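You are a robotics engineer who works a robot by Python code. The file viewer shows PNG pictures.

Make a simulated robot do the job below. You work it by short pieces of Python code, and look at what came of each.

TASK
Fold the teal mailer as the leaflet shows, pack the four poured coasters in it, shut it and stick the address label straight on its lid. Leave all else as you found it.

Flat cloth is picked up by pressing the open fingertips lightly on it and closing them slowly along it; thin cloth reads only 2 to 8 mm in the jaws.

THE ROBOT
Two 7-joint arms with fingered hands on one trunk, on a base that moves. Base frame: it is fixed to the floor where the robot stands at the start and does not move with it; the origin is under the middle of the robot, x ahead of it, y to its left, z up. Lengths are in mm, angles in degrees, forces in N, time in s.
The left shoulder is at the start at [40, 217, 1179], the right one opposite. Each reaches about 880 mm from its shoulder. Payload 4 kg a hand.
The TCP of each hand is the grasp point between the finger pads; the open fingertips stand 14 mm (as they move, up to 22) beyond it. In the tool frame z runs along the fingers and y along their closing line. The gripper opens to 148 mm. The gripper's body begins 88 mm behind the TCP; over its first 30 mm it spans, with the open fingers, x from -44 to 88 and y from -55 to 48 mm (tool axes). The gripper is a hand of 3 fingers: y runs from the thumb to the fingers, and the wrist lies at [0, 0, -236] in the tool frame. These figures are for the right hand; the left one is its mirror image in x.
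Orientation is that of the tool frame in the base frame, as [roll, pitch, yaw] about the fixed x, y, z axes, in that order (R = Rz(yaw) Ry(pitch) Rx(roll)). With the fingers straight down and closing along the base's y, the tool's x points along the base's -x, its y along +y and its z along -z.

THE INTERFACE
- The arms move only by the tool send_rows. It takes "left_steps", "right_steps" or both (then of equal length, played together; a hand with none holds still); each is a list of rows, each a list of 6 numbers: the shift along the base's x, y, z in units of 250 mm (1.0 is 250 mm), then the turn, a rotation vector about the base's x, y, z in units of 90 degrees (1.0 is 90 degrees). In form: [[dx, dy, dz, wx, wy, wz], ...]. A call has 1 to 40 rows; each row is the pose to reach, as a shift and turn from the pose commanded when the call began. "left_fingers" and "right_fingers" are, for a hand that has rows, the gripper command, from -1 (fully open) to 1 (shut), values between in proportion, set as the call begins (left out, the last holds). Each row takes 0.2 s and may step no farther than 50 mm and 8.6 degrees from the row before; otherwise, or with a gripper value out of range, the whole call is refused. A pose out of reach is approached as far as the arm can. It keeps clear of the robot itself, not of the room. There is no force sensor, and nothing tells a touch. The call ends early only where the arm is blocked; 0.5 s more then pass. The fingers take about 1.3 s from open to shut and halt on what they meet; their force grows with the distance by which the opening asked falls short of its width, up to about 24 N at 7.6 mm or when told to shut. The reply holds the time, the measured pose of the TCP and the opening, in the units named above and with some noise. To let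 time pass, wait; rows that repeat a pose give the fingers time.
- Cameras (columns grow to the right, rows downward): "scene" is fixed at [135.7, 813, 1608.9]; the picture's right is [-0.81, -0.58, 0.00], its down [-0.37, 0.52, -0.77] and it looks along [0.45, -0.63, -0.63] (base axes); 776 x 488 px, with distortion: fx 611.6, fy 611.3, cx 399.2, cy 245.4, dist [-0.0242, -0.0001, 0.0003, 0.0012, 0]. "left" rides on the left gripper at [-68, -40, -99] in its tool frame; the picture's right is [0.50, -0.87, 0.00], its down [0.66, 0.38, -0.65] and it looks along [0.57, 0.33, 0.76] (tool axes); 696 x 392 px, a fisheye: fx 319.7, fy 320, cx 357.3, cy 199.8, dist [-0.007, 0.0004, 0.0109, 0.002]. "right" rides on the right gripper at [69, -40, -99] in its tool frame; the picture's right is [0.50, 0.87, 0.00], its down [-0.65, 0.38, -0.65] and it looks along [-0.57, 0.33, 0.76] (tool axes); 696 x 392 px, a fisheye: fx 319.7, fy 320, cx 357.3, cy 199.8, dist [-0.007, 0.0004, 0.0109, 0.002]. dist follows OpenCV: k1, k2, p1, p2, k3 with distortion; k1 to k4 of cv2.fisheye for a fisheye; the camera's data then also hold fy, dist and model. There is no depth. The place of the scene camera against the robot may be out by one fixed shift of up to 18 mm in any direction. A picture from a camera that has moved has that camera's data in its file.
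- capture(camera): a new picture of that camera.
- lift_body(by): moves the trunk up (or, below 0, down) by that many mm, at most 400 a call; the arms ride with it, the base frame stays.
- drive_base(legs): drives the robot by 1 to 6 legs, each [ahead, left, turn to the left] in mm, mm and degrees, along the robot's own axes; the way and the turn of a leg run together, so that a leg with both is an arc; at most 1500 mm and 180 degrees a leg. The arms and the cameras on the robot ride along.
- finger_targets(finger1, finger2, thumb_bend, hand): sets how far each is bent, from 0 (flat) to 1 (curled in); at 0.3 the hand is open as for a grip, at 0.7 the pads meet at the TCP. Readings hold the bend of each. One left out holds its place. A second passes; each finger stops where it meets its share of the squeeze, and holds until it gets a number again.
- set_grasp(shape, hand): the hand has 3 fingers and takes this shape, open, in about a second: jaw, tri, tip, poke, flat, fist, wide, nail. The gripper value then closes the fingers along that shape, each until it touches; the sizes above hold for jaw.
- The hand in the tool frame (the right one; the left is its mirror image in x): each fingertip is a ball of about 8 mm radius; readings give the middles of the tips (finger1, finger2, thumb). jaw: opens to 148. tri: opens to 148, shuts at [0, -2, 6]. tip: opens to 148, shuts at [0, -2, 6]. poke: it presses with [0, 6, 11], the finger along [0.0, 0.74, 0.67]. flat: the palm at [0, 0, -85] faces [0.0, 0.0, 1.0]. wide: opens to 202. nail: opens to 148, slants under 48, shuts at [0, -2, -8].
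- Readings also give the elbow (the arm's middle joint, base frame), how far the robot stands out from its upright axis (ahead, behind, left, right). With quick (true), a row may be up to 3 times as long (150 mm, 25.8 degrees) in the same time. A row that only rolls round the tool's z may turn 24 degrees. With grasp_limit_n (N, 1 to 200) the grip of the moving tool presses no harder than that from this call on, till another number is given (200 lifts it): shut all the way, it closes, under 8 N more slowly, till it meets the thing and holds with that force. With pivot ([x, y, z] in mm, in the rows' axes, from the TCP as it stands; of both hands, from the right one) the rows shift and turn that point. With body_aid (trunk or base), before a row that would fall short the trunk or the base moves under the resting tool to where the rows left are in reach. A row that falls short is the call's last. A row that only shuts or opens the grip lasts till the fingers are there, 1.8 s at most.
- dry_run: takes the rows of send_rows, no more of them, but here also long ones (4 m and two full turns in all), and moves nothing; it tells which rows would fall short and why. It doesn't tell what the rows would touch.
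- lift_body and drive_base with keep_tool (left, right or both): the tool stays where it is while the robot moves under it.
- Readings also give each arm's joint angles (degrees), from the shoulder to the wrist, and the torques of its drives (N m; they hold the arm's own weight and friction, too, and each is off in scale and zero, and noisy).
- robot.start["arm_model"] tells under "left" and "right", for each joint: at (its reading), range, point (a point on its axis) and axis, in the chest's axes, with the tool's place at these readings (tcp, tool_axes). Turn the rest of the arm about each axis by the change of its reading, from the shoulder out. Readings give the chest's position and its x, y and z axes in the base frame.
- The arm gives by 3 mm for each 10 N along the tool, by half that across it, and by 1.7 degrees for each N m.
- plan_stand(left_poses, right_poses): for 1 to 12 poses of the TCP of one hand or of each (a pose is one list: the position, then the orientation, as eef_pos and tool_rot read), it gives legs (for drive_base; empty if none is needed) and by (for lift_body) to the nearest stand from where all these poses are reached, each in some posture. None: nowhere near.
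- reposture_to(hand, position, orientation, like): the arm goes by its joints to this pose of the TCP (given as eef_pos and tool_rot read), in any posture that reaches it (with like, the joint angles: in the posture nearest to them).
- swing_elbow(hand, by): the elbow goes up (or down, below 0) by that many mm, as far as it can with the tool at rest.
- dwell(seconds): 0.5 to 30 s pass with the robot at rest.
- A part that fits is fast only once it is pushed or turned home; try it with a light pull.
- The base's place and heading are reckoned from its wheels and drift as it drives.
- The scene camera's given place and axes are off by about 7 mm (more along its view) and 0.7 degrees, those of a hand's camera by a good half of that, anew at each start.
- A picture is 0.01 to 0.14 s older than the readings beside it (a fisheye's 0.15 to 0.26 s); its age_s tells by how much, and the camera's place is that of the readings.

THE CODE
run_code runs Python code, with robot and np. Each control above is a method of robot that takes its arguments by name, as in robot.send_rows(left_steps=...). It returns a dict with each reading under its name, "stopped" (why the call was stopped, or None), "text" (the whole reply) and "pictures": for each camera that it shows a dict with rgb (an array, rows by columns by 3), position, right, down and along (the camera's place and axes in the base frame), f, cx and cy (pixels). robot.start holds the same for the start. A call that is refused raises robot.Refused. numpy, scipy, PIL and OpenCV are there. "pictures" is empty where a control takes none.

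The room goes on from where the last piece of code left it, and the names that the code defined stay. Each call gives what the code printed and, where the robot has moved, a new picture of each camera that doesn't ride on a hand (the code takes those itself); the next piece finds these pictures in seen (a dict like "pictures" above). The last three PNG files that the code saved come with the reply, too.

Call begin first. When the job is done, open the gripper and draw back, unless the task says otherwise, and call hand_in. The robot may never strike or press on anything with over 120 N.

Request:
begin()

```text
The code runs in /workdir/runs/start0.
time_s: 0.0
left_eef_pos: [502.3, 311.2, 1157.5]
left_tool_rot: [-180.0, -0.3, -179.9]
left_finger_gap: 148.0
left_shape: jaw
left_bend: [0.3, 0.3, 0.3]
left_fingertips: [[-70.8, 41.0, 6.0], [70.8, 41.0, 6.1], [0.1, -82.2, 6.2]]
left_joint angles: [123.6, 46.2, -103.8, 85.9, -113.8, 128.2, -96.6]
left_joint torques: [14.67, -3.8, 5.9, -1.0, 0.09, -0.02, 0.17]
left_elbow: [269.9, 459.4, 1327.5]
right_eef_pos: [383.7, -405.4, 1142.4]
right_tool_rot: [-180.0, 0.1, 180.0]
right_finger_gap: 147.8
right_shape: jaw
right_bend: [0.3, 0.3, 0.3]
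right_fingertips: [[71.0, 41.2, 6.2], [-71.2, 40.6, 5.4], [-0.1, -82.0, 6.1]]
right_joint angles: [-10.2, 132.3, 12.2, 106.9, -77.8, 92.9, 83.3]
right_joint torques: [7.51, 10.68, 5.05, -3.61, -0.06, 0.02, -0.01]
right_elbow: [113.2, -480.5, 1423.6]
trunk travel left (down, up): [-350.0, 156.0]
robot x, y, heading: [1.4, -2.1, -0.1]
stands out: [597.0, 276.0, 534.0, 561.0]
chest position: [3.2, -0.9, 1178.5]
chest axes: [[1.0, 0.0, -0.0037], [0.0, 1.0, 0.0003], [0.0037, -0.0003, 1.0]]
at 0 s; pictures: scene
```

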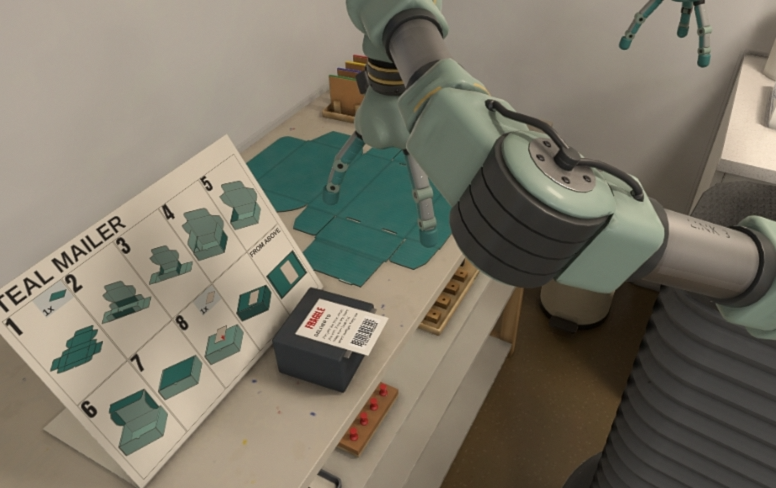

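```python
from PIL import Image
import json
print({k:v for k,v in robot.start.items() if k not in('pictures','text')})
def save(p,name,scale=1):
    im=Image.fromarray(p['rgb'])
    if scale!=1: im=im.resize((int(im.width*scale),int(im.height*scale)),Image.LANCZOS)
    im.save(name)
for c in ['left','right']:
    r=robot.capture(camera=c)
    p=r['pictures'][c]
    print({k:v for k,v in p.items() if k!='rgb'})
    save(p,c+'.png',2)
p=robot.start['pictures']['scene']
print({k:v for k,v in p.items() if k!='rgb'})
save(p,'scene.png',2)
```

```text
{'stopped': None, 'time_s': 0.0, 'left_eef_pos': [502.3, 311.2, 1157.5], 'left_tool_rot': [-180.0, -0.3, -179.9], 'left_finger_gap': 148.0, 'left_shape': 'jaw', 'left_bend': [0.3, 0.3, 0.3], 'left_fingertips': [[-70.8, 41.0, 6.0], [70.8, 41.0, 6.1], [0.1, -82.2, 6.2]], 'left_joint angles': [123.6, 46.2, -103.8, 85.9, -113.8, 128.2, -96.6], 'left_joint torques': [14.67, -3.8, 5.9, -1.0, 0.09, -0.02, 0.17], 'left_elbow': [269.9, 459.4, 1327.5], 'right_eef_pos': [383.7, -405.4, 1142.4], 'right_tool_rot': [-180.0, 0.1, 180.0], 'right_finger_gap': 147.8, 'right_shape': 'jaw', 'right_bend': [0.3, 0.3, 0.3], 'right_fingertips': [[71.0, 41.2, 6.2], [-71.2, 40.6, 5.4], [-0.1, -82.0, 6.1]], 'right_joint angles': [-10.2, 132.3, 12.2, 106.9, -77.8, 92.9, 83.3], 'right_joint torques': [7.51, 10.68, 5.05, -3.61, -0.06, 0.02, -0.01], 'right_elbow': [113.2, -480.5, 1423.6], 'trunk travel left (down, up)': [-350.0, 156.0], 'robot x, y, heading': [1.4, -2.1, -0.1], 'stands out': [597.0, 276.0, 534.0, 561.0], 'chest position': [3.2, -0.9, 1178.5], 'chest axes': [[1.0, 0.0, -0.0037], [0.0, 1.0, 0.0003], [0.0037, -0.0003, 1.0]], 'arm_model': {'left': {'at': [123.56, 46.21, -103.82, 85.86, -113.82, 128.22, -96.61], 'range': [[-66.0, 170.0], [-23.0, 147.0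], [-147.0, 147.0], [2.0, 144.0], [-164.0, 164.0], [-164.0, 164.0], [-172.0, 172.0]], 'point': [[35.7, 146.7, 0.9], [35.7, 216.9, 0.9], [98.7, 296.0, 43.0], [267.3, 460.4, 147.1], [350.1, 428.5, 177.6], [492.7, 311.8, 218.9], [493.1, 311.8, 163.9]], 'axis': [[0.0, -1.0, 0.0003], [-0.5559, 0.0002, 0.8312], [-0.5752, -0.722, -0.3845], [0.3965, 0.1651, -0.9031], [-0.7552, 0.618, -0.2186], [-0.1028, 0.8603, 0.4994], [-0.0063, 0.0002, 1.0]], 'slides': [False, False, False, False, False, False, False], 'tcp': [494.2, 311.8, -16.8], 'tool_axes': [[-1.0, -0.0001, -0.0063], [-0.0001, 1.0, -0.0002], [0.0063, -0.0002, -1.0]]}, 'right': {'at': [-10.17, 132.31, 12.22, 106.87, -77.77, 92.87, 83.31], 'range': [[-66.0, 170.0], [-23.0, 147.0], [-147.0, 147.0], [2.0, 144.0], [-164.0, 164.0], [-164.0, 164.0], [-172.0, 172.0]], 'point': [[35.7, -146.1, 1.0], [35.7, -216.2, 1.0], [48.4, -297.2, 73.7], [108.0, -482.0, 242.8], [201.1, -470.8, 243.4], [373.6, -404.5, 204.3], [374.0, -404.5, 149.3]], 'axis': [[0.0, -1.0, 0.0003], [-0.9849, 0.0, 0.173], [0.1164, -0.7393, 0.6632], [-0.0835, 0.6581, 0.7483], [0.9133, 0.3509, -0.2068], [0.1041, 0.8599, -0.4997], [0.0064, -0.0002, -1.0]], 'slides': [False, False, False, False, False, False, False], 'tcp': [375.2, -404.6, -31.4], 'tool_axes': [[-1.0, 0.0, -0.0064], [0.0, 1.0, -0.0002], [0.0064, -0.0002, -1.0]]}}}
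{'position': array([ 570.1,  271.2, 1257.6]), 'right': array([-4.999e-01, -8.661e-01,  1.000e-04]), 'down': array([-0.6553,  0.3784,  0.6537]), 'along': array([-0.5662,  0.3268, -0.7567]), 'f': 319.7, 'cx': 357.3, 'cy': 199.8, 'fy': 320.0, 'dist': array([-0.007 ,  0.0004,  0.0109,  0.002 ]), 'model': 'fisheye', 'age_s': 0.19}
{'position': array([ 315.4, -444.4, 1240.7]), 'right': array([-0.5004,  0.8658,  0.0019]), 'down': array([0.6554, 0.3774, 0.6542]), 'along': array([ 0.5657,  0.3286, -0.7563]), 'f': 319.7, 'cx': 357.3, 'cy': 199.8, 'fy': 320.0, 'dist': array([-0.007 ,  0.0004,  0.0109,  0.002 ]), 'model': 'fisheye', 'age_s': 0.196}
{'position': array([ 135.7,  813. , 1608.9]), 'right': array([-0.8128, -0.5825,  0.    ]), 'down': array([-0.3697,  0.5159, -0.7728]), 'along': array([ 0.4501, -0.6281, -0.6347]), 'f': 611.6, 'cx': 399.2, 'cy': 245.4, 'fy': 611.3, 'dist': array([-0.0242, -0.0001,  0.0003,  0.0012,  0.    ]), 'model': 'radial', 'age_s': 0.087}
at 0 s; pictures: left.png, right.png, scene.png
```

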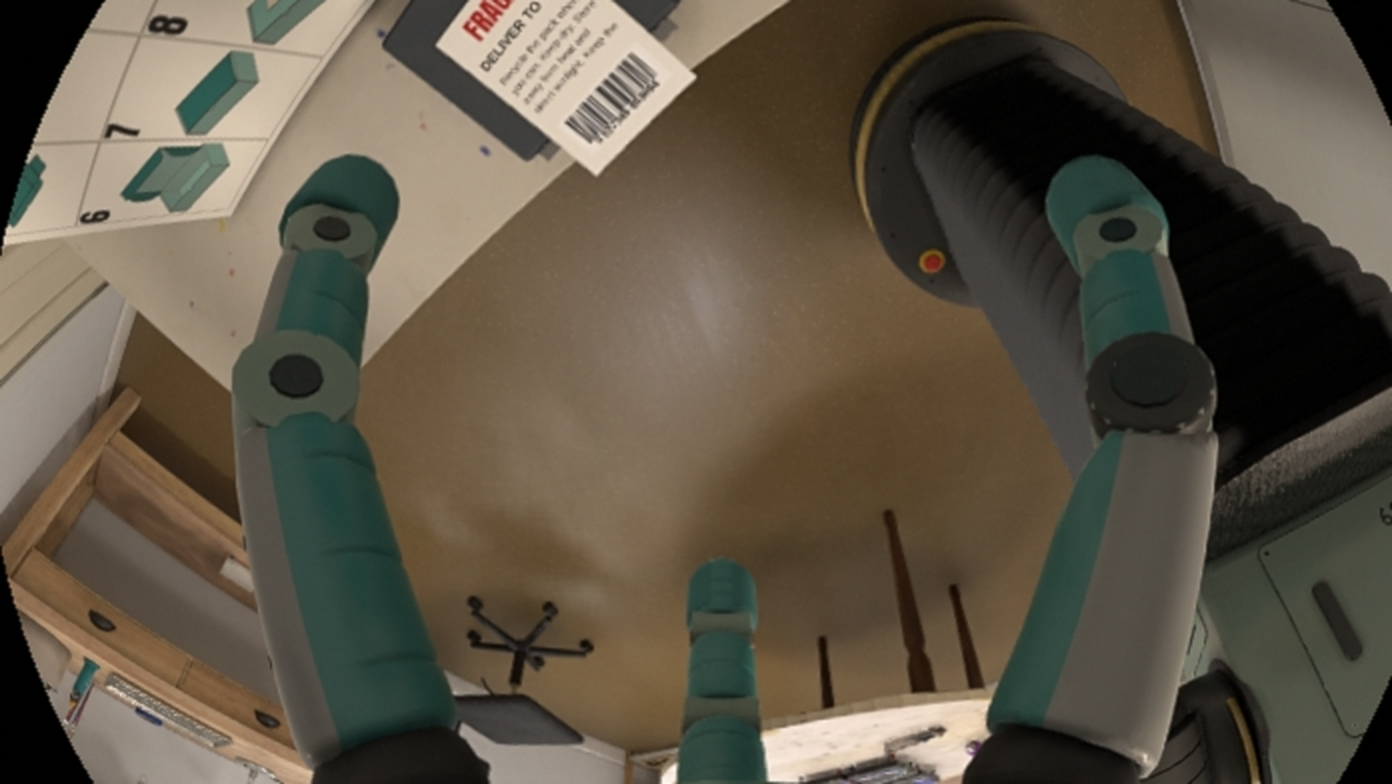

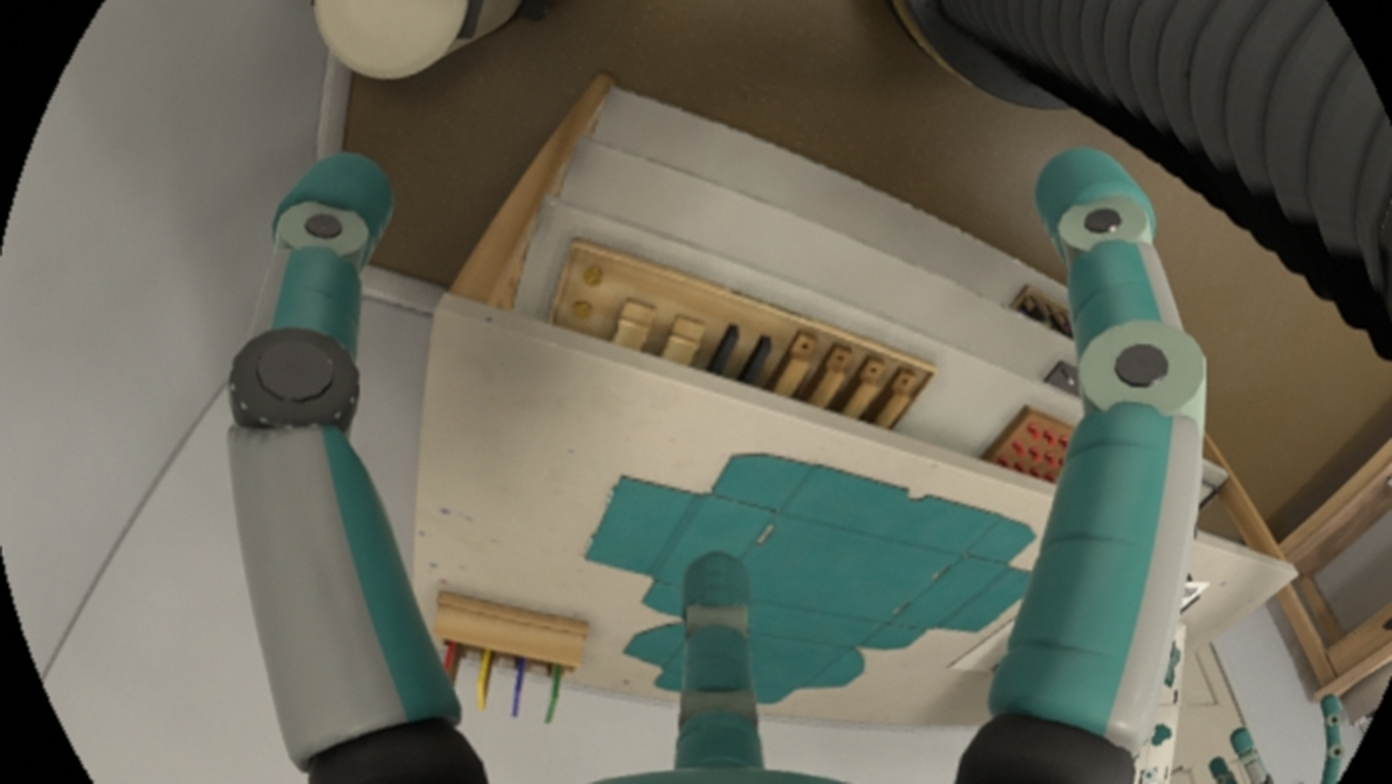

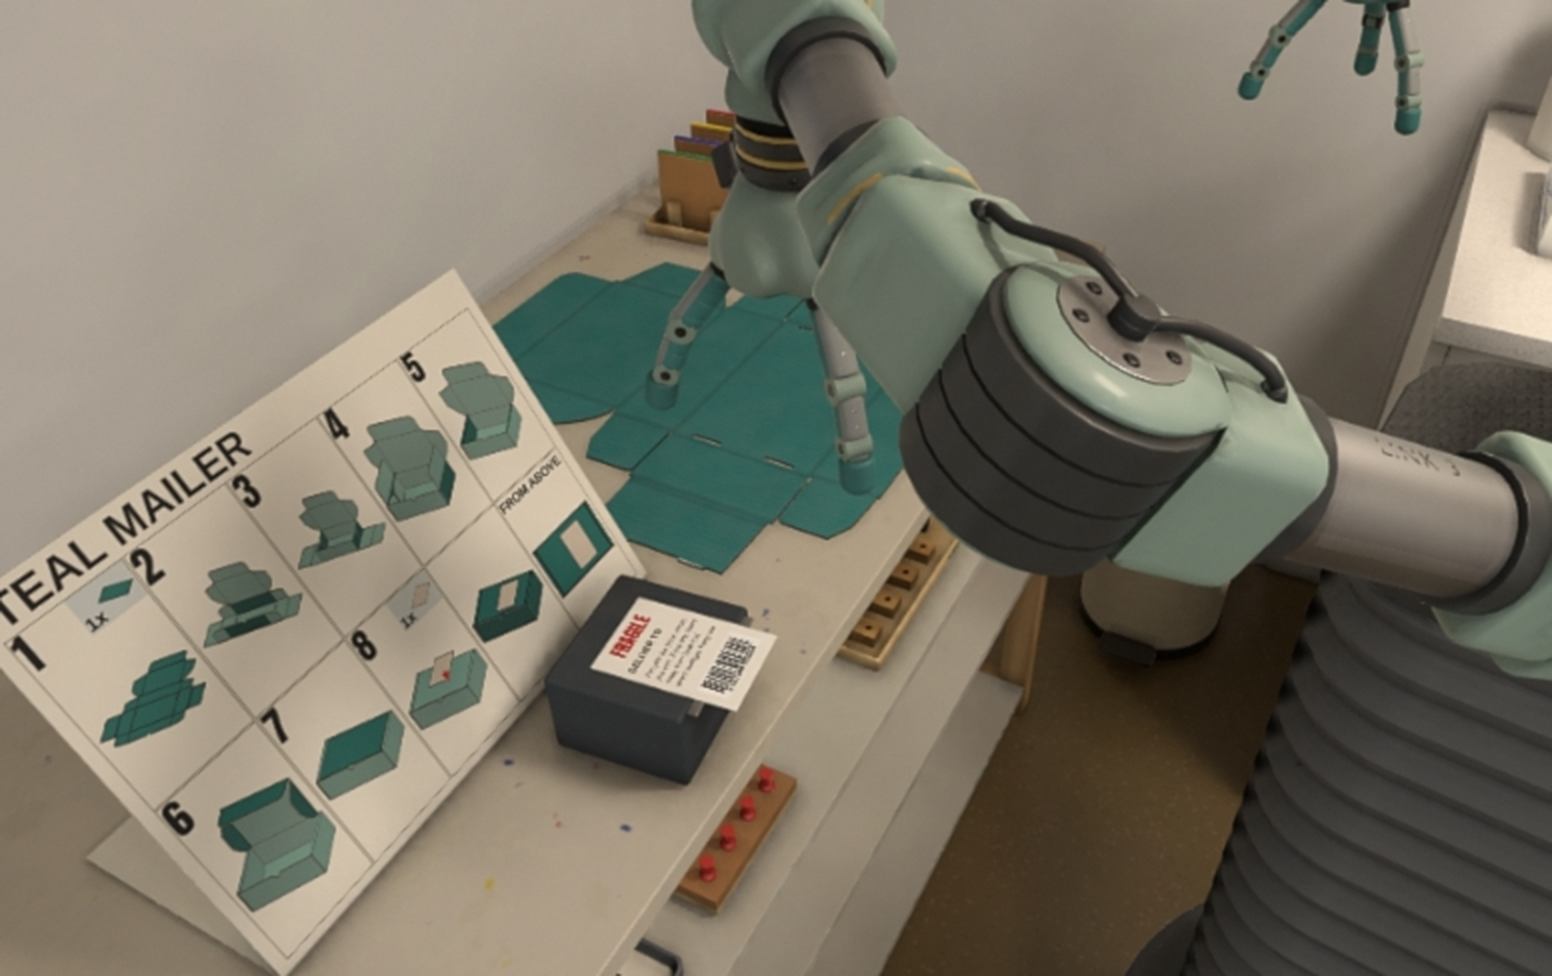

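```python
lib = r'''
import numpy as np, cv2, time, pickle
from PIL import Image, ImageDraw
from scipy.spatial.transform import Rotation as Rot, Slerp
np.set_printoptions(precision=1,suppress=True,linewidth=160)
def rpy(r): return Rot.from_euler('xyz',r,degrees=True)
def save(p,name,scale=1,crop=None):
    im=Image.fromarray(p['rgb'])
    if crop: im=im.crop(crop)
    if scale!=1: im=im.resize((int(im.width*scale),int(im.height*scale)),Image.LANCZOS)
    im.save(name)
def Kof(p): return np.array([[p['f'],0,p['cx']],[0,p.get('fy',p['f']),p['cy']],[0,0,1.]])
def Rc(p): return np.array([p['right'],p['down'],p['along']],float)
def ray(p,uv):
    uv=np.array(uv,float).reshape(-1,1,2)
    if p['model']=='fisheye':
        x=(uv[:,0,0]-p['cx'])/p['f']; y=(uv[:,0,1]-p['cy'])/p['fy']
        td=np.hypot(x,y); th=td.copy(); k=p['dist']
        for i in range(20):
            th=td/(1+k[0]*th**2+k[1]*th**4+k[2]*th**6+k[3]*th**8)
        s=np.sin(th)/np.maximum(td,1e-9)
        d=np.stack([x*s,y*s,np.cos(th)],1)
    else:
        n=cv2.undistortPoints(uv,Kof(p),np.array(p['dist'],float))[:,0]
        d=np.c_[n,np.ones(len(n))]; d/=np.linalg.norm(d,axis=1)[:,None]
    return d@Rc(p)
def proj(p,X):
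    X=np.array(X,float).reshape(-1,3); c=(X-p['position'])@Rc(p).T
    k=p['dist']
    if p['model']=='fisheye':
        r=np.hypot(c[:,0],c[:,1]); th=np.arctan2(r,c[:,2])
        td=th*(1+k[0]*th**2+k[1]*th**4+k[2]*th**6+k[3]*th**8)
        s=td/np.maximum(r,1e-9)
        return np.stack([p['f']*c[:,0]*s+p['cx'],p['fy']*c[:,1]*s+p['cy']],1)
    x=c[:,0]/c[:,2]; y=c[:,1]/c[:,2]; r2=x*x+y*y
    f=1+k[0]*r2+k[1]*r2**2+k[4]*r2**3
    xd=x*f+2*k[2]*x*y+k[3]*(r2+2*x*x); yd=y*f+k[2]*(r2+2*y*y)+2*k[3]*x*y
    return np.stack([p['f']*xd+p['cx'],p['fy']*yd+p['cy']],1)
def onz(p,uv,z):
    d=ray(p,uv); t=(z-p['position'][2])/d[:,2]
    return p['position']+d*t[:,None]
def tri(obs):
    A=np.zeros((3,3)); b=np.zeros(3); L=[]
    for p,uv in obs:
        d=ray(p,uv)[0]; M=np.eye(3)-np.outer(d,d); A+=M; b+=M@p['position']; L.append((M,p['position']))
    X=np.linalg.solve(A,b)
    return X,[round(float(np.linalg.norm(M@(X-o))),1) for M,o in L]
def ortho(p,z,xr,yr,res=1.0):
    # top view: up = +x, left = +y
    xs=np.arange(xr[1],xr[0],-res); ys=np.arange(yr[1],yr[0],-res)
    Y,X=np.meshgrid(ys,xs)
    uv=proj(p,np.stack([X.ravel(),Y.ravel(),np.full(X.size,z)],1)).astype(np.float32)
    return cv2.remap(p['rgb'],uv[:,0].reshape(X.shape),uv[:,1].reshape(X.shape),cv2.INTER_CUBIC)
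def gridded(im,xr,yr,res,step=50):
    im=Image.fromarray(im); d=ImageDraw.Draw(im,'RGBA')
    for x in range(int(np.ceil(xr[0]/step))*step,int(xr[1])+1,step):
        v=(xr[1]-x)/res; d.line([(0,v),(im.width,v)],fill=(255,255,0,70)); d.text((2,v),str(x),fill=(255,0,0,255))
    for y in range(int(np.ceil(yr[0]/step))*step,int(yr[1])+1,step):
        u=(yr[1]-y)/res; d.line([(u,0),(u,im.height)],fill=(255,255,0,70)); d.text((u+2,2),str(y),fill=(255,0,0,255))
    return im
def rectify(p,look,f=600,size=(1000,750),up=(0,0,1)):
    a=np.array(look,float)-p['position']; a/=np.linalg.norm(a)
    r=np.cross(a,up); r/=np.linalg.norm(r); dn=np.cross(a,r)
    U,V=np.meshgrid(np.arange(size[0])-size[0]/2,np.arange(size[1])-size[1]/2)
    D=a*f+U[...,None]*r+V[...,None]*dn
    uv=proj(p,p['position']+D.reshape(-1,3)).astype(np.float32)
    rgb=cv2.remap(p['rgb'],uv[:,0].reshape(U.shape),uv[:,1].reshape(U.shape),cv2.INTER_CUBIC)
    return dict(rgb=rgb,position=p['position'],right=r,down=dn,along=a,f=f,fy=f,cx=size[0]/2,cy=size[1]/2,dist=np.zeros(5),model='radial')
'''
open('lib.py','w').write(lib); exec(lib)
S0=robot.start['pictures']['scene']
L0=robot.capture(camera='left')['pictures']['left']; R0=robot.capture(camera='right')['pictures']['right']
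print(tri([(S0,(776/2,635/2)),(L0,(696/2,76/2))]))
print(tri([(S0,(738/2,711/2)),(L0,(597/2,176/2))]))
print(tri([(S0,(625/2,828/2)),(L0,(486/2,151/2))]))
print(tri([(S0,(778/2,461/2)),(R0,(938/2,575/2))]))
print(tri([(S0,(708/2,440/2)),(R0,(901/2,608/2))]))
```

```text
(array([518.1, 309.9, 951.8]), [1.2, 1.2])
(array([498.6, 381. , 947.5]), [1.1, 1.1])
(array([538.6, 461.5, 869.5]), [1.2, 1.2])
(array([696.2,  60.6, 871.2]), [4.5, 4.5])
(array([772.6,  73.9, 870. ]), [5.8, 5.8])
at 0 s; pictures: none, as the robot has not moved
```

```python
lib2 = r'''
ST={}
CMD={}
def upd(r):
    for k,v in r.items():
        if k not in('pictures','text'): ST[k]=v
    return r
def meas(h): return np.array(ST[h+'_eef_pos'],float), rpy(ST[h+'_tool_rot'])
def sync(h=None):
    for k in (['left','right'] if h is None else [h]): CMD[k]=meas(k)
def cap(c):
    r=robot.capture(camera=c); upd(r); return r['pictures'][c]
def interp(p0,R0,p1,R1,n):
    rv=(R1*R0.inv()).as_rotvec()
    return [(p0+(p1-p0)*(i/n),Rot.from_rotvec(rv*i/n)*R0) for i in range(1,n+1)]
def nsteps(p0,R0,p1,R1,v,w):
    return max(1,int(np.ceil(np.linalg.norm(p1-p0)/v-1e-6)),int(np.ceil(np.degrees((R1*R0.inv()).magnitude())/w-1e-6)))
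def rows_of(h,poses):
    p0,R0=CMD[h]
    return [list(map(float,np.r_[(p-p0)/250,(R*R0.inv()).as_rotvec()/(np.pi/2)])) for p,R in poses]
def dense(h,wps,v=30,w=7):
    p0,R0=CMD[h]; out=[]
    for p,R in wps:
        p=p0 if p is None else np.array(p,float); R=R0 if R is None else R
        out+=interp(p0,R0,p,R,nsteps(p0,R0,p,R,v,w)); p0,R0=p,R
    return out
def play(paths,grip=None,quiet=False,**kw):
    # paths: dict hand -> list of poses (dense)
    n=max(len(x) for x in paths.values())
    paths={h:x+[x[-1]]*(n-len(x)) for h,x in paths.items()}
    i=0; r=None
    while i<n:
        a={}
        for h,x in paths.items():
            a[h+'_steps']=rows_of(h,x[i:i+40])
            if grip and h in grip and i==0: a[h+'_fingers']=float(grip[h])
        r=upd(robot.send_rows(**a,**kw))
        for h,x in paths.items(): CMD[h]=x[min(i+40,n)-1]
        if r['stopped']:
            print('STOPPED',r['stopped']); print(r['text'][:600])
            for h in paths: sync(h)
            break
        i+=40
    if not quiet:
        for h in paths: rep(h)
    return r
def rep(h):
    p,R=meas(h); pc,Rc_=CMD[h]
    print(h,'pos',p,'rot',ST[h+'_tool_rot'],'err',p-pc,'aerr',np.degrees((R*Rc_.inv()).as_rotvec()),'gap',ST[h+'_finger_gap'],'t',ST['time_s'])
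def go(h,p=None,R=None,v=30,w=7,g=None,**kw):
    return play({h:dense(h,[(p,R)],v,w)},grip=None if g is None else {h:g},**kw)
def path(h,wps,v=30,w=7,g=None,**kw):
    return play({h:dense(h,wps,v,w)},grip=None if g is None else {h:g},**kw)
def rel(h,d,**kw): return go(h,CMD[h][0]+np.array(d,float),None,**kw)
def grip(h,g,n=1,**kw): return play({h:[CMD[h]]*n},grip={h:g},**kw)
def dry(h,wps):
    poses=[]; p0,R0=CMD[h]
    for p,R in wps:
        p0=p0 if p is None else np.array(p,float); R0=R0 if R is None else R; poses.append((p0,R0))
    r=robot.dry_run(**{h+'_steps':rows_of(h,poses)}); return r['text']
def frame(z,y):
    z=np.array(z,float); z/=np.linalg.norm(z); y=np.array(y,float); y=y-z*(y@z); y/=np.linalg.norm(y)
    return Rot.from_matrix(np.array([np.cross(y,z),y,z]).T)
def Rx(a): return Rot.from_euler('x',a,degrees=True)
def Ry(a): return Rot.from_euler('y',a,degrees=True)
def Rz(a): return Rot.from_euler('z',a,degrees=True)
DOWN=frame([0,0,-1],[0,1,0])
CAMP={'left':np.array([-68,-40,-99.]),'right':np.array([69,-40,-99.])}
CAMA={'left':np.array([.566,.327,.757]),'right':np.array([-.566,.327,.757])}
def joints(h): return np.array(ST[h+'_joint angles'])
'''
open('lib2.py','w').write(lib2); exec(lib2)
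cap('left'); sync()
print(dry('right',[([600,-150,1200],DOWN)]))
print(dry('left',[([350,500,1200],DOWN)]))
```

```text
Traceback (most recent call last):
  File "code3", line 74, in <module>
    cap('left'); sync()
                 ~~~~^^
KeyError: 'left_eef_pos'
at 0 s; pictures: none, as the robot has not moved
```

```python
r=robot.capture(camera='left'); print(r.keys(), r['text'])
upd(robot.start); sync()
print(dry('right',[([600,-150,1200],DOWN)]))
print(dry('left',[([350,500,1200],DOWN)]))
```

```text
dict_keys(['stopped', 'text', 'taken', 'pictures']) taken
right hand would fall short: row 1 (row 1: joint 2 at its end (1 is at the shoulder); short by 105.0 mm and 0.0 degrees; another posture of the arm reaches the last pose; with body_aid the robot looks for a place from which the rows are in reach)
right fingertips at the last pose, as now bent (base frame): [[528.0, -108.0, 1196.0], [670.0, -108.0, 1196.0], [599.0, -231.0, 1196.0]]
every row is in reach
left fingertips at the last pose, as now bent (base frame): [[420.0, 541.0, 1195.0], [278.0, 541.0, 1195.0], [349.0, 418.0, 1195.0]]
at 0 s; pictures: scene
```

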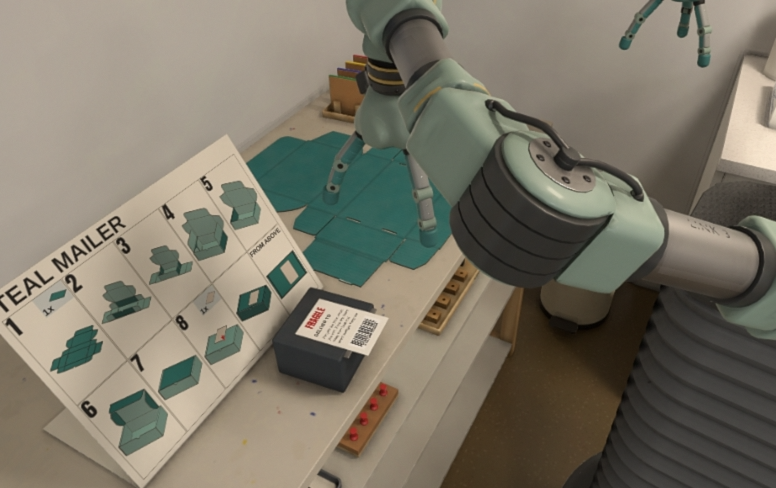

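```python
xr=(450,1150); yr=(-500,800)
gridded(ortho(S0,870,xr,yr,1.0),xr,yr,1.0).save('a.png')
gridded(ortho(R0,870,xr,yr,1.0),xr,yr,1.0).save('b.png')
print(onz(S0,[(645/2,572/2),(287/2,975/2),(87/2,858/2)],870))
save(S0,'c.png',4,(0,120,340,488))
```

```text
[[703.9 252.2 870. ]
 [641.3 675.1 870. ]
 [829.7 704.1 870. ]]
at 0 s; pictures: a.png, b.png, c.png
```

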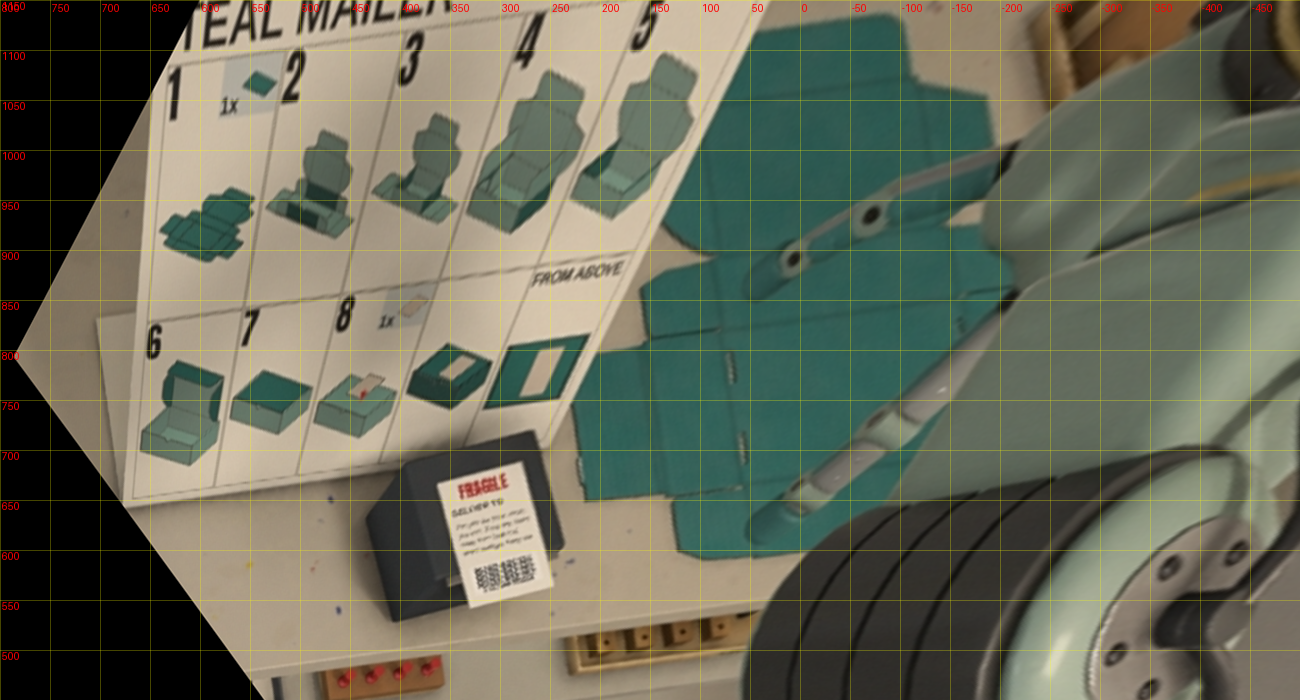

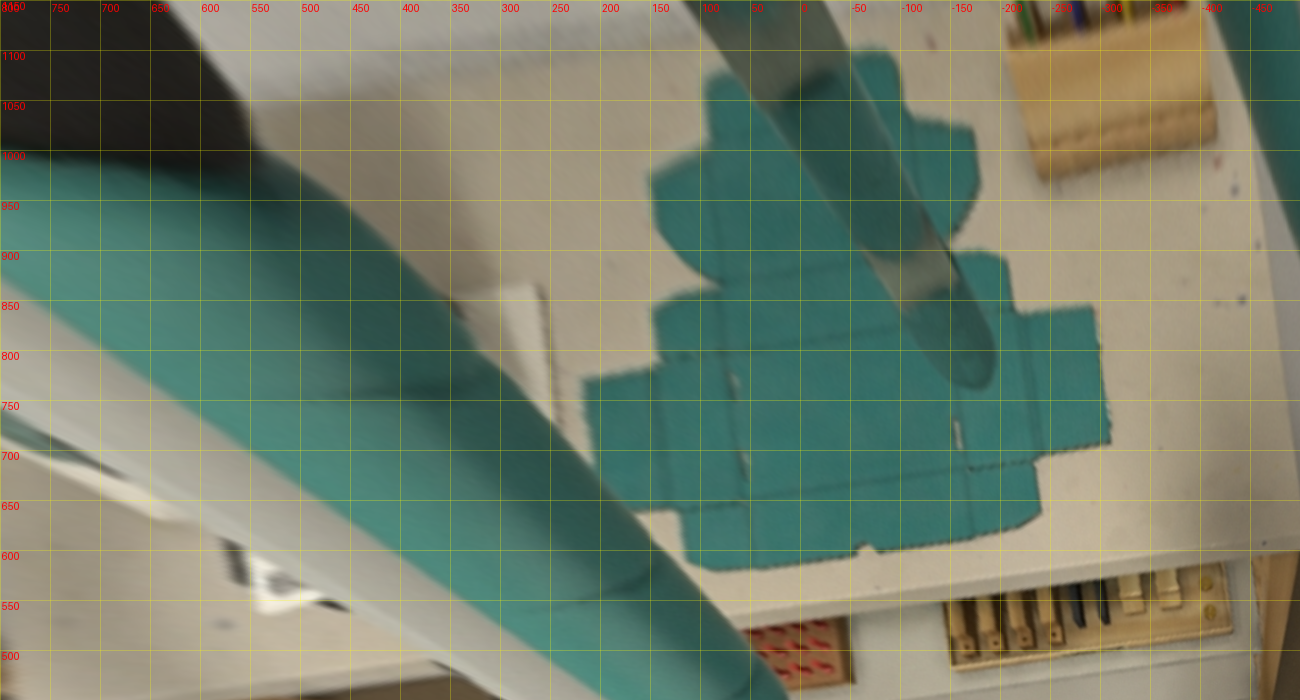

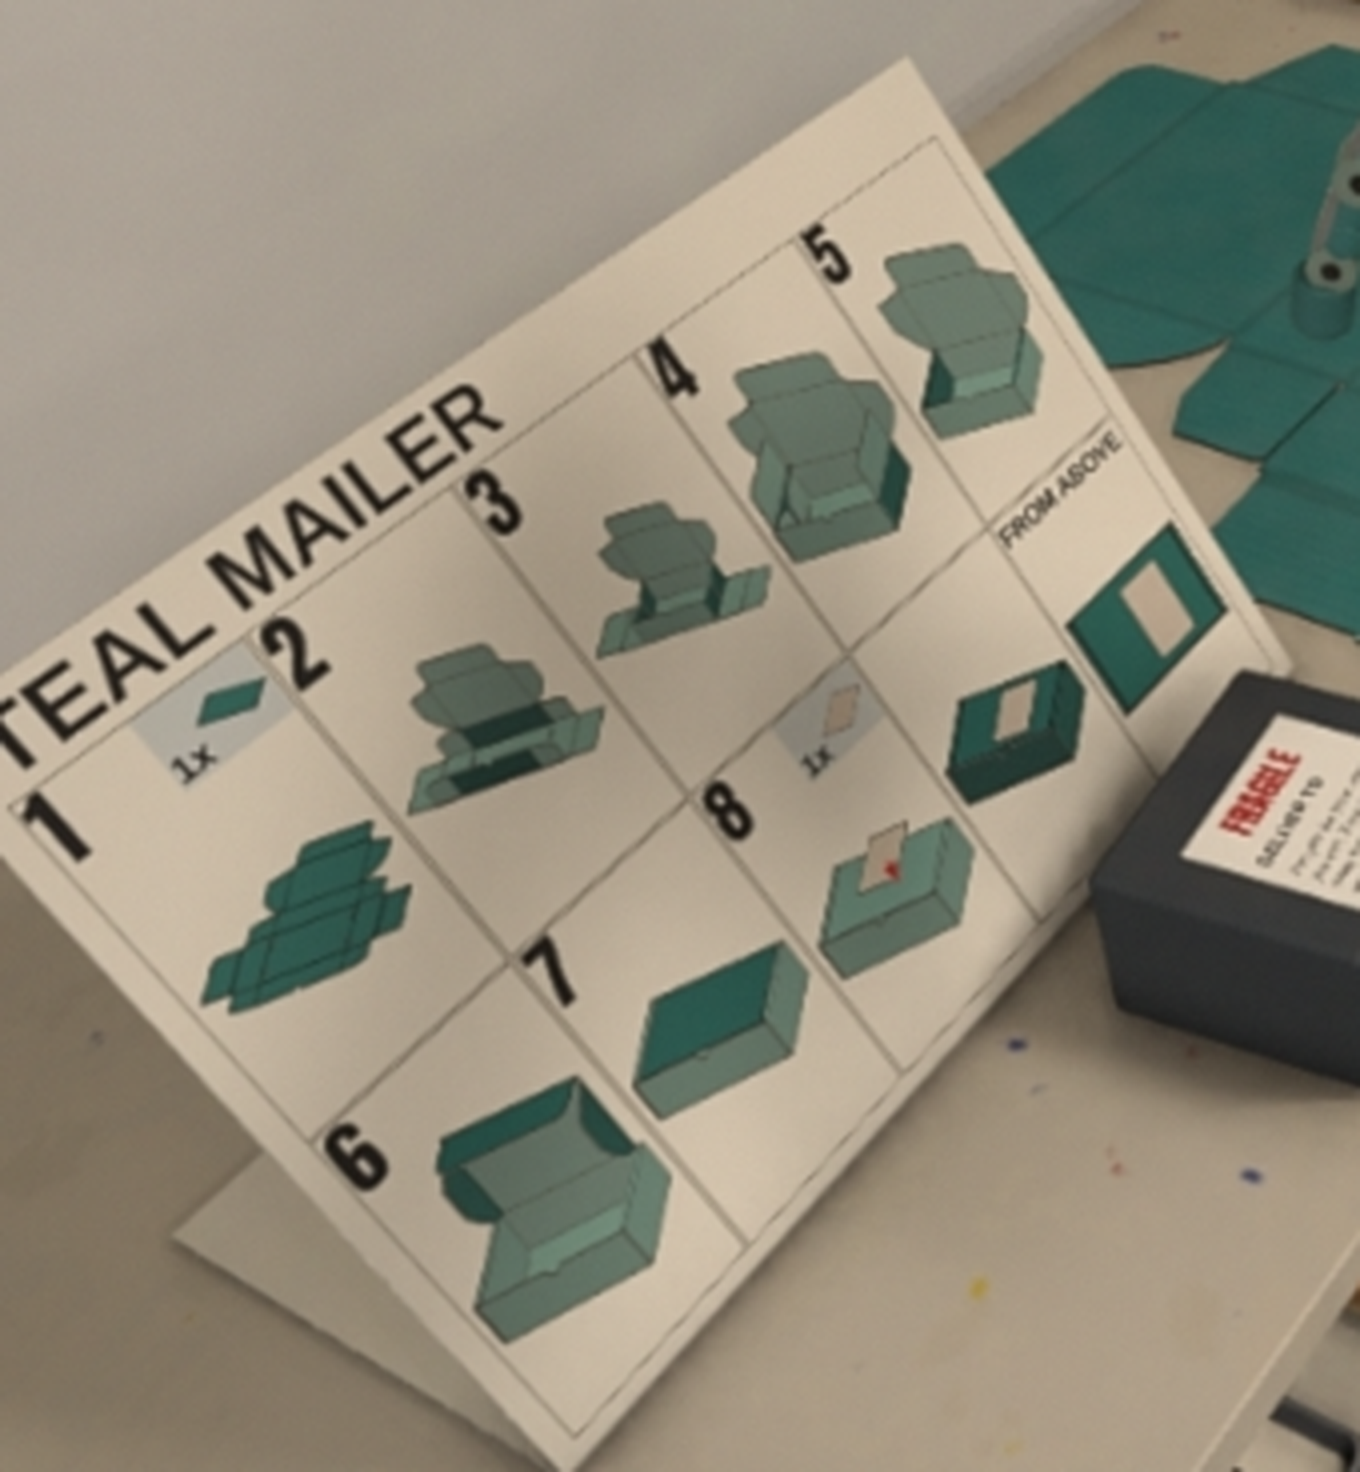

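```python
lib3 = r'''
from scipy.optimize import least_squares
AM=robot.start['arm_model']
def chest(): return np.array(ST['chest position'],float), np.array(ST['chest axes'],float).T
def fk(h,q,ch=None,full=False):
    m=AM[h]; R=np.eye(3); t=np.zeros(3); pts=[]; axs=[]
    for i in range(7):
        a=np.array(m['axis'][i],float); a/=np.linalg.norm(a); pt=np.array(m['point'][i],float)
        pts.append(R@pt+t); axs.append(R@a)
        th=np.radians(q[i]-m['at'][i]); K=np.array([[0,-a[2],a[1]],[a[2],0,-a[0]],[-a[1],a[0],0]])
        Ri=np.eye(3)+np.sin(th)*K+(1-np.cos(th))*K@K
        t=t+R@(pt-Ri@pt); R=R@Ri
    p=R@np.array(m['tcp'])+t; Rt=R@np.array(m['tool_axes'],float).T
    c,C=ch if ch is not None else chest()
    if full: return c+C@p, C@Rt, np.array(pts)@C.T+c, np.array(axs)@C.T
    return c+C@p, C@Rt
def ik(h,p,R,q0,ch=None,iters=100,center=0.0):
    rg=np.array(AM[h]['range']); q=np.array(q0,float); Rm=R.as_matrix(); p=np.array(p,float)
    ch=ch if ch is not None else chest()
    for it in range(iters):
        pp,RR,pts,axs=fk(h,q,ch,True)
        e=np.r_[(p-pp),200*Rot.from_matrix(Rm@RR.T).as_rotvec()]
        J=np.r_[np.cross(axs,pp-pts).T,200*axs.T]
        if np.linalg.norm(e)<0.3 and (center==0 or it>25): break
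        free=np.ones(7,bool)
        for k in range(3):
            Jf=J*free
            Jp=Jf.T@np.linalg.inv(Jf@Jf.T+100*np.eye(6))
            dq=np.degrees(Jp@e)
            if center and it<iters-20:
                u=(q-rg.mean(1))/(rg[:,1]-rg[:,0])*2
                dq=dq+(np.eye(7)-Jp@Jf)@(-center*u**3*free)
            bad=((q+dq<rg[:,0]+1)&(dq<0))|((q+dq>rg[:,1]-1)&(dq>0))
            bad&=free
            if not bad.any(): break
            free&=~bad
        m=np.abs(dq).max()
        if m>15: dq*=15/m
        q=np.clip(q+dq,rg[:,0]+1,rg[:,1]-1)
    pp,RR=fk(h,q,ch)
    return q,np.linalg.norm(np.r_[(p-pp),200*Rot.from_matrix(Rm@RR.T).as_rotvec()])
def margin(h,q):
    rg=np.array(AM[h]['range']); return np.minimum(q-rg[:,0],rg[:,1]-q).min()
def iks(h,p,R,n=20,ch=None,seed=0):
    rg=np.array(AM[h]['range']); rs=np.random.RandomState(seed); out=[]
    for i in range(n):
        q0=rg.mean(1)+(rs.rand(7)-.5)*(rg[:,1]-rg[:,0])*.8
        q,e=ik(h,p,R,q0,ch,80,center=10)
        if e<2 and not any(np.abs(q-o).max()<20 for o in out): out.append(q)
    out.sort(key=lambda q:-margin(h,q))
    return out
def showiks(h,p,R,**k):
    for q in iks(h,p,R,**k):
        print(q.round(0),'m',round(margin(h,q)),'elb',fk(h,q,k.get('ch'),True)[2][3].round(0))
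def repost(h,p,R,like=None):
    a=dict(hand=h,position=[float(x) for x in p],orientation=[float(x) for x in R.as_euler('xyz',degrees=True)])
    if like is not None: a['like']=[float(x) for x in like]
    r=upd(robot.reposture_to(**a)); CMD[h]=(np.array(p,float),R)
    if r['stopped']: print('STOPPED',r['stopped']); sync(h)
    rep(h); print(joints(h)); return r
def lookR(h,along,right):
    # tool rotation so that the camera looks along `along`, picture right ~ `right`
    s=1 if h=='right' else -1
    cr=np.array([.5,.866*s,0]); ca=CAMA[h]/np.linalg.norm(CAMA[h]); cr=cr-ca*(cr@ca); cr/=np.linalg.norm(cr)
    a=np.array(along,float); a/=np.linalg.norm(a); r=np.array(right,float); r=r-a*(r@a); r/=np.linalg.norm(r)
    return Rot.from_matrix(np.array([r,np.cross(a,r),a]).T@np.array([cr,np.cross(ca,cr),ca]))
def lookpose(h,campos,target,right):
    R=lookR(h,np.array(target,float)-np.array(campos,float),right)
    return np.array(campos,float)-R.apply(CAMP[h]),R
'''
open('lib3.py','w').write(lib3); exec(lib3)
for h in ['left','right']:
    print(fk(h,joints(h)), meas(h)[0])
t=time.time()
showiks('right',[600,-150,1150],DOWN); print(time.time()-t)
print()
for rt in ([0,-1,0],[0,1,0]):
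    p,R=lookpose('left',[520,430,1150],[750,470,1000],rt); print(p,R.as_matrix().round(2)); showiks('left',p,R)
```

```text
(array([ 497.3,  310.6, 1160.3]), array([[-1.,  0.,  0.],
       [ 0.,  1.,  0.],
       [-0.,  0., -1.]])) [ 502.3  311.2 1157.5]
(array([ 378. , -405.6, 1145.2]), array([[-1., -0.,  0.],
       [-0.,  1., -0.],
       [-0., -0., -1.]])) [ 383.7 -405.4 1142.4]
[ 110.   17.  -90.   54.  152. -135.   -1.] m 12 elb [ 375. -294. 1302.]
1.6205692291259766

[ 627.5  448.8 1085.9] [[ 0.2 -0.   1. ]
 [-0.4  0.9  0.1]
 [-0.9 -0.4  0.1]]
[  49.   72.  -63.  108.  -22.  -51. -121.] m 36 elb [ 153.  555. 1098.]
[ 26.  11.  30. 108.  51. -54. 101.] m 34 elb [221. 301. 873.]
[ 41.  70. -52. 108. 134.  48.  28.] m 30 elb [ 149.  551. 1080.]
[  95.   -9.  121.  108.   51. -119.   36.] m 14 elb [ 404.  182. 1194.]
[  73.  -16.   93.  108.   59. -105.   57.] m 7 elb [ 382.  145. 1071.]
[ 622.2  447.6 1077.4] [[ 0.8  0.6  0.3]
 [ 0.6 -0.8  0.1]
 [ 0.3  0.1 -1. ]]
[  92.   48.  -68.   67.  113. -123.    3.] m 41 elb [ 303.  469. 1201.]
[ 90.  -4.  64.  67.  67. 125.  26.] m 19 elb [ 405.  215. 1195.]
[  94.   -6.   72.   67.  -37. -117.  -73.] m 17 elb [ 403.  206. 1217.]
[109.  -7. 102.  67. -75. -90. -86.] m 16 elb [ 386.  202. 1295.]
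[  81.    3.   42.   67.   15. -149.  -41.] m 15 elb [ 402.  254. 1144.]
[ 75.  35. -22.  67. 142. 163.  52.] m 1 elb [ 341.  417. 1128.]
at 0 s; pictures: none, as the robot has not moved
```

```python
p,R=lookpose('left',[470,430,1200],[750,470,1000],[0,1,0]); print(p,R.as_euler('xyz',degrees=True))
print(dry('left',[(p,R)]))
showiks('left',p,R)
```

```text
[ 569.4  444.  1122.9] [176.4 -13.9  35.4]
left hand would fall short: row 1 (row 1: joint 3, 7 at its end (1 is at the shoulder); short by 72.0 mm and 68.0 degrees; another posture of the arm reaches the last pose; with body_aid the robot looks for a place from which the rows are in reach)
left fingertips at the last pose, as now bent (base frame): [[537.0, 371.0, 1104.0], [649.0, 451.0, 1137.0], [524.0, 512.0, 1113.0]]
[ 98.  -8.  70.  76.  51. 129.  12.] m 15 elb [ 399.  193. 1243.]
[ 103.   -9.   78.   76.  -48. -120.  -81.] m 14 elb [ 393.  186. 1267.]
[ 112.  -10.   93.   76.  -68. -103.  -89.] m 13 elb [ 379.  183. 1313.]
at 0 s; pictures: scene
```

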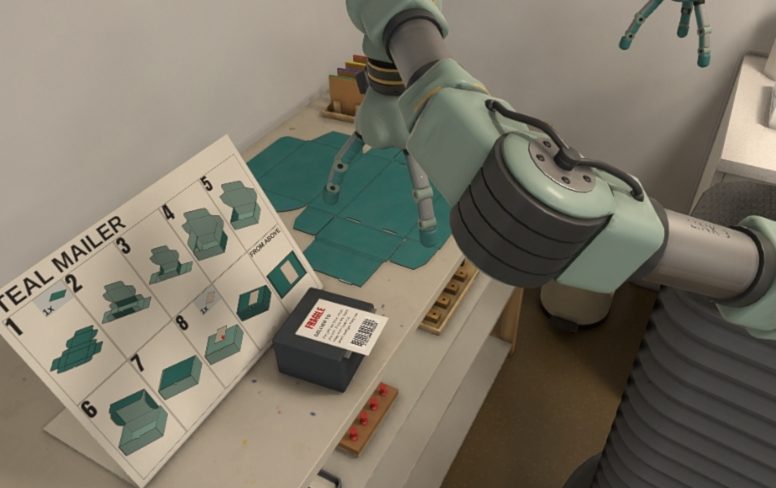

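```python
p,R=lookpose('left',[490,430,1190],[750,470,1000],[0,-1,0]); print(p,R.as_euler('xyz',degrees=True))
print(dry('left',[(p,R)]))
showiks('left',p,R)
print(ik('left',p,R,joints('left')))
```

```text
[ 594.2  446.2 1120. ] [-79.   63.8 -74.7]
left hand would fall short: row 1 (row 1: joint 5 at its end (1 is at the shoulder); short by 32.0 mm and 19.0 degrees; another posture of the arm reaches the last pose; with body_aid the robot looks for a place from which the rows are in reach)
left fingertips at the last pose, as now bent (base frame): [[589.0, 514.0, 1168.0], [606.0, 454.0, 1040.0], [603.0, 373.0, 1157.0]]
[  53.   79.  -63.  118.  -10.  -51. -128.] m 26 elb [ 124.  569. 1132.]
[ 45.  78. -53. 118. 145.  50.  22.] m 19 elb [ 122.  568. 1121.]
[ 114.   -0.  134.  118.   34. -125.   21.] m 13 elb [ 382.  237. 1307.]
[  79.  -16.   94.  118.   58. -120.   66.] m 7 elb [ 392.  147. 1111.]
(array([   9.8,   38. ,   15.9,  111. , -125.7,   29.6,  -88.7]), np.float64(68.60198605487717))
at 0 s; pictures: scene
```

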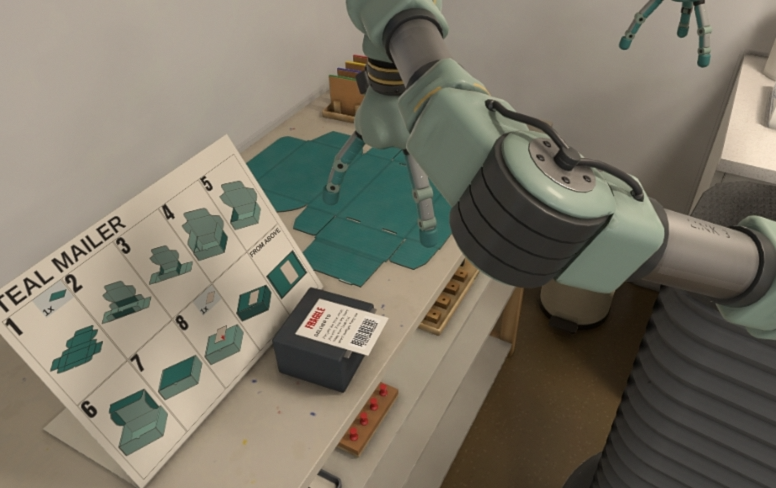

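```python
r=upd(robot.lift_body(by=100)); sync(); print(r['text'])
p,R=lookpose('left',[420,430,1300],[680,470,1110],[0,-1,0]); print(p)
showiks('left',p,R)
```

```text
time_s: 1.9
left_eef_pos: [503.7, 311.0, 1257.1]
left_tool_rot: [-180.0, -0.4, -179.9]
left_finger_gap: 148.0
left_shape: jaw
left_bend: [0.3, 0.3, 0.3]
left_fingertips: [[-70.8, 41.0, 6.0], [70.8, 41.0, 6.1], [0.1, -82.2, 6.2]]
left_joint angles: [123.3, 46.3, -103.6, 86.0, -114.0, 128.3, -96.5]
left_joint torques: [15.5, -3.96, 6.16, -1.32, 0.03, 0.08, 0.05]
left_elbow: [274.0, 460.8, 1424.8]
right_eef_pos: [383.9, -405.0, 1243.5]
right_tool_rot: [179.9, 0.0, 180.0]
right_finger_gap: 147.8
right_shape: jaw
right_bend: [0.3, 0.3, 0.3]
right_fingertips: [[71.0, 41.2, 6.2], [-71.2, 40.6, 5.4], [-0.1, -82.0, 6.1]]
right_joint angles: [-10.2, 132.2, 12.1, 106.9, -77.8, 92.8, 83.3]
right_joint torques: [8.21, 10.74, 4.85, -3.86, -0.02, 0.11, -0.01]
right_elbow: [113.7, -480.8, 1521.1]
trunk travel left (down, up): [-450.0, 56.0]
robot x, y, heading: [1.4, -2.1, -0.1]
stands out: [598.0, 276.0, 534.0, 562.0]
chest position: [5.8, -0.7, 1279.3]
chest axes: [[1.0, 0.0, -0.0039], [0.0, 1.0, 0.0003], [0.0039, -0.0003, 1.0]]
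[ 524.2  446.2 1230. ]
[ 23.  91. -39. 131. 137.  58.  31.] m 13 elb [  69.  582. 1275.]
[  19.   91.  -35.  131.  -12.  -58. -118.] m 13 elb [  69.  582. 1276.]
[ -22.   88.    9.  131.  -11.  -56. -123.] m 13 elb [  65.  581. 1259.]
[ 127.   16.  142.  131.   24. -136.    4.] m 5 elb [ 332.  333. 1471.]
at 2 s; pictures: scene
```

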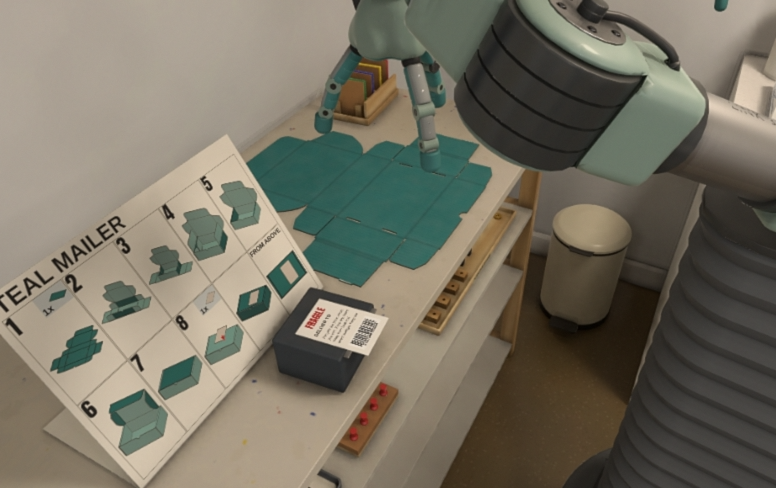

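```python
S1=seen['scene']
repost('left',p,R,like=[40,80,-50,125,-10,-55,-120])
L1=cap('left'); save(L1,'a.png',2)
save(S1,'b.png',4,(230,40,530,300))
```

```text
left pos [ 523.9  446.7 1230.2] rot [-78.6, 63.6, -74.5] err [-0.3  0.5  0.2] aerr [-0.1 -0.2 -0.1] gap 148.0 t 7.8
[  54.6   90.6  -70.6  131.   -12.5  -58.2 -117.7]
at 8 s; pictures: scene, a.png, b.png
```

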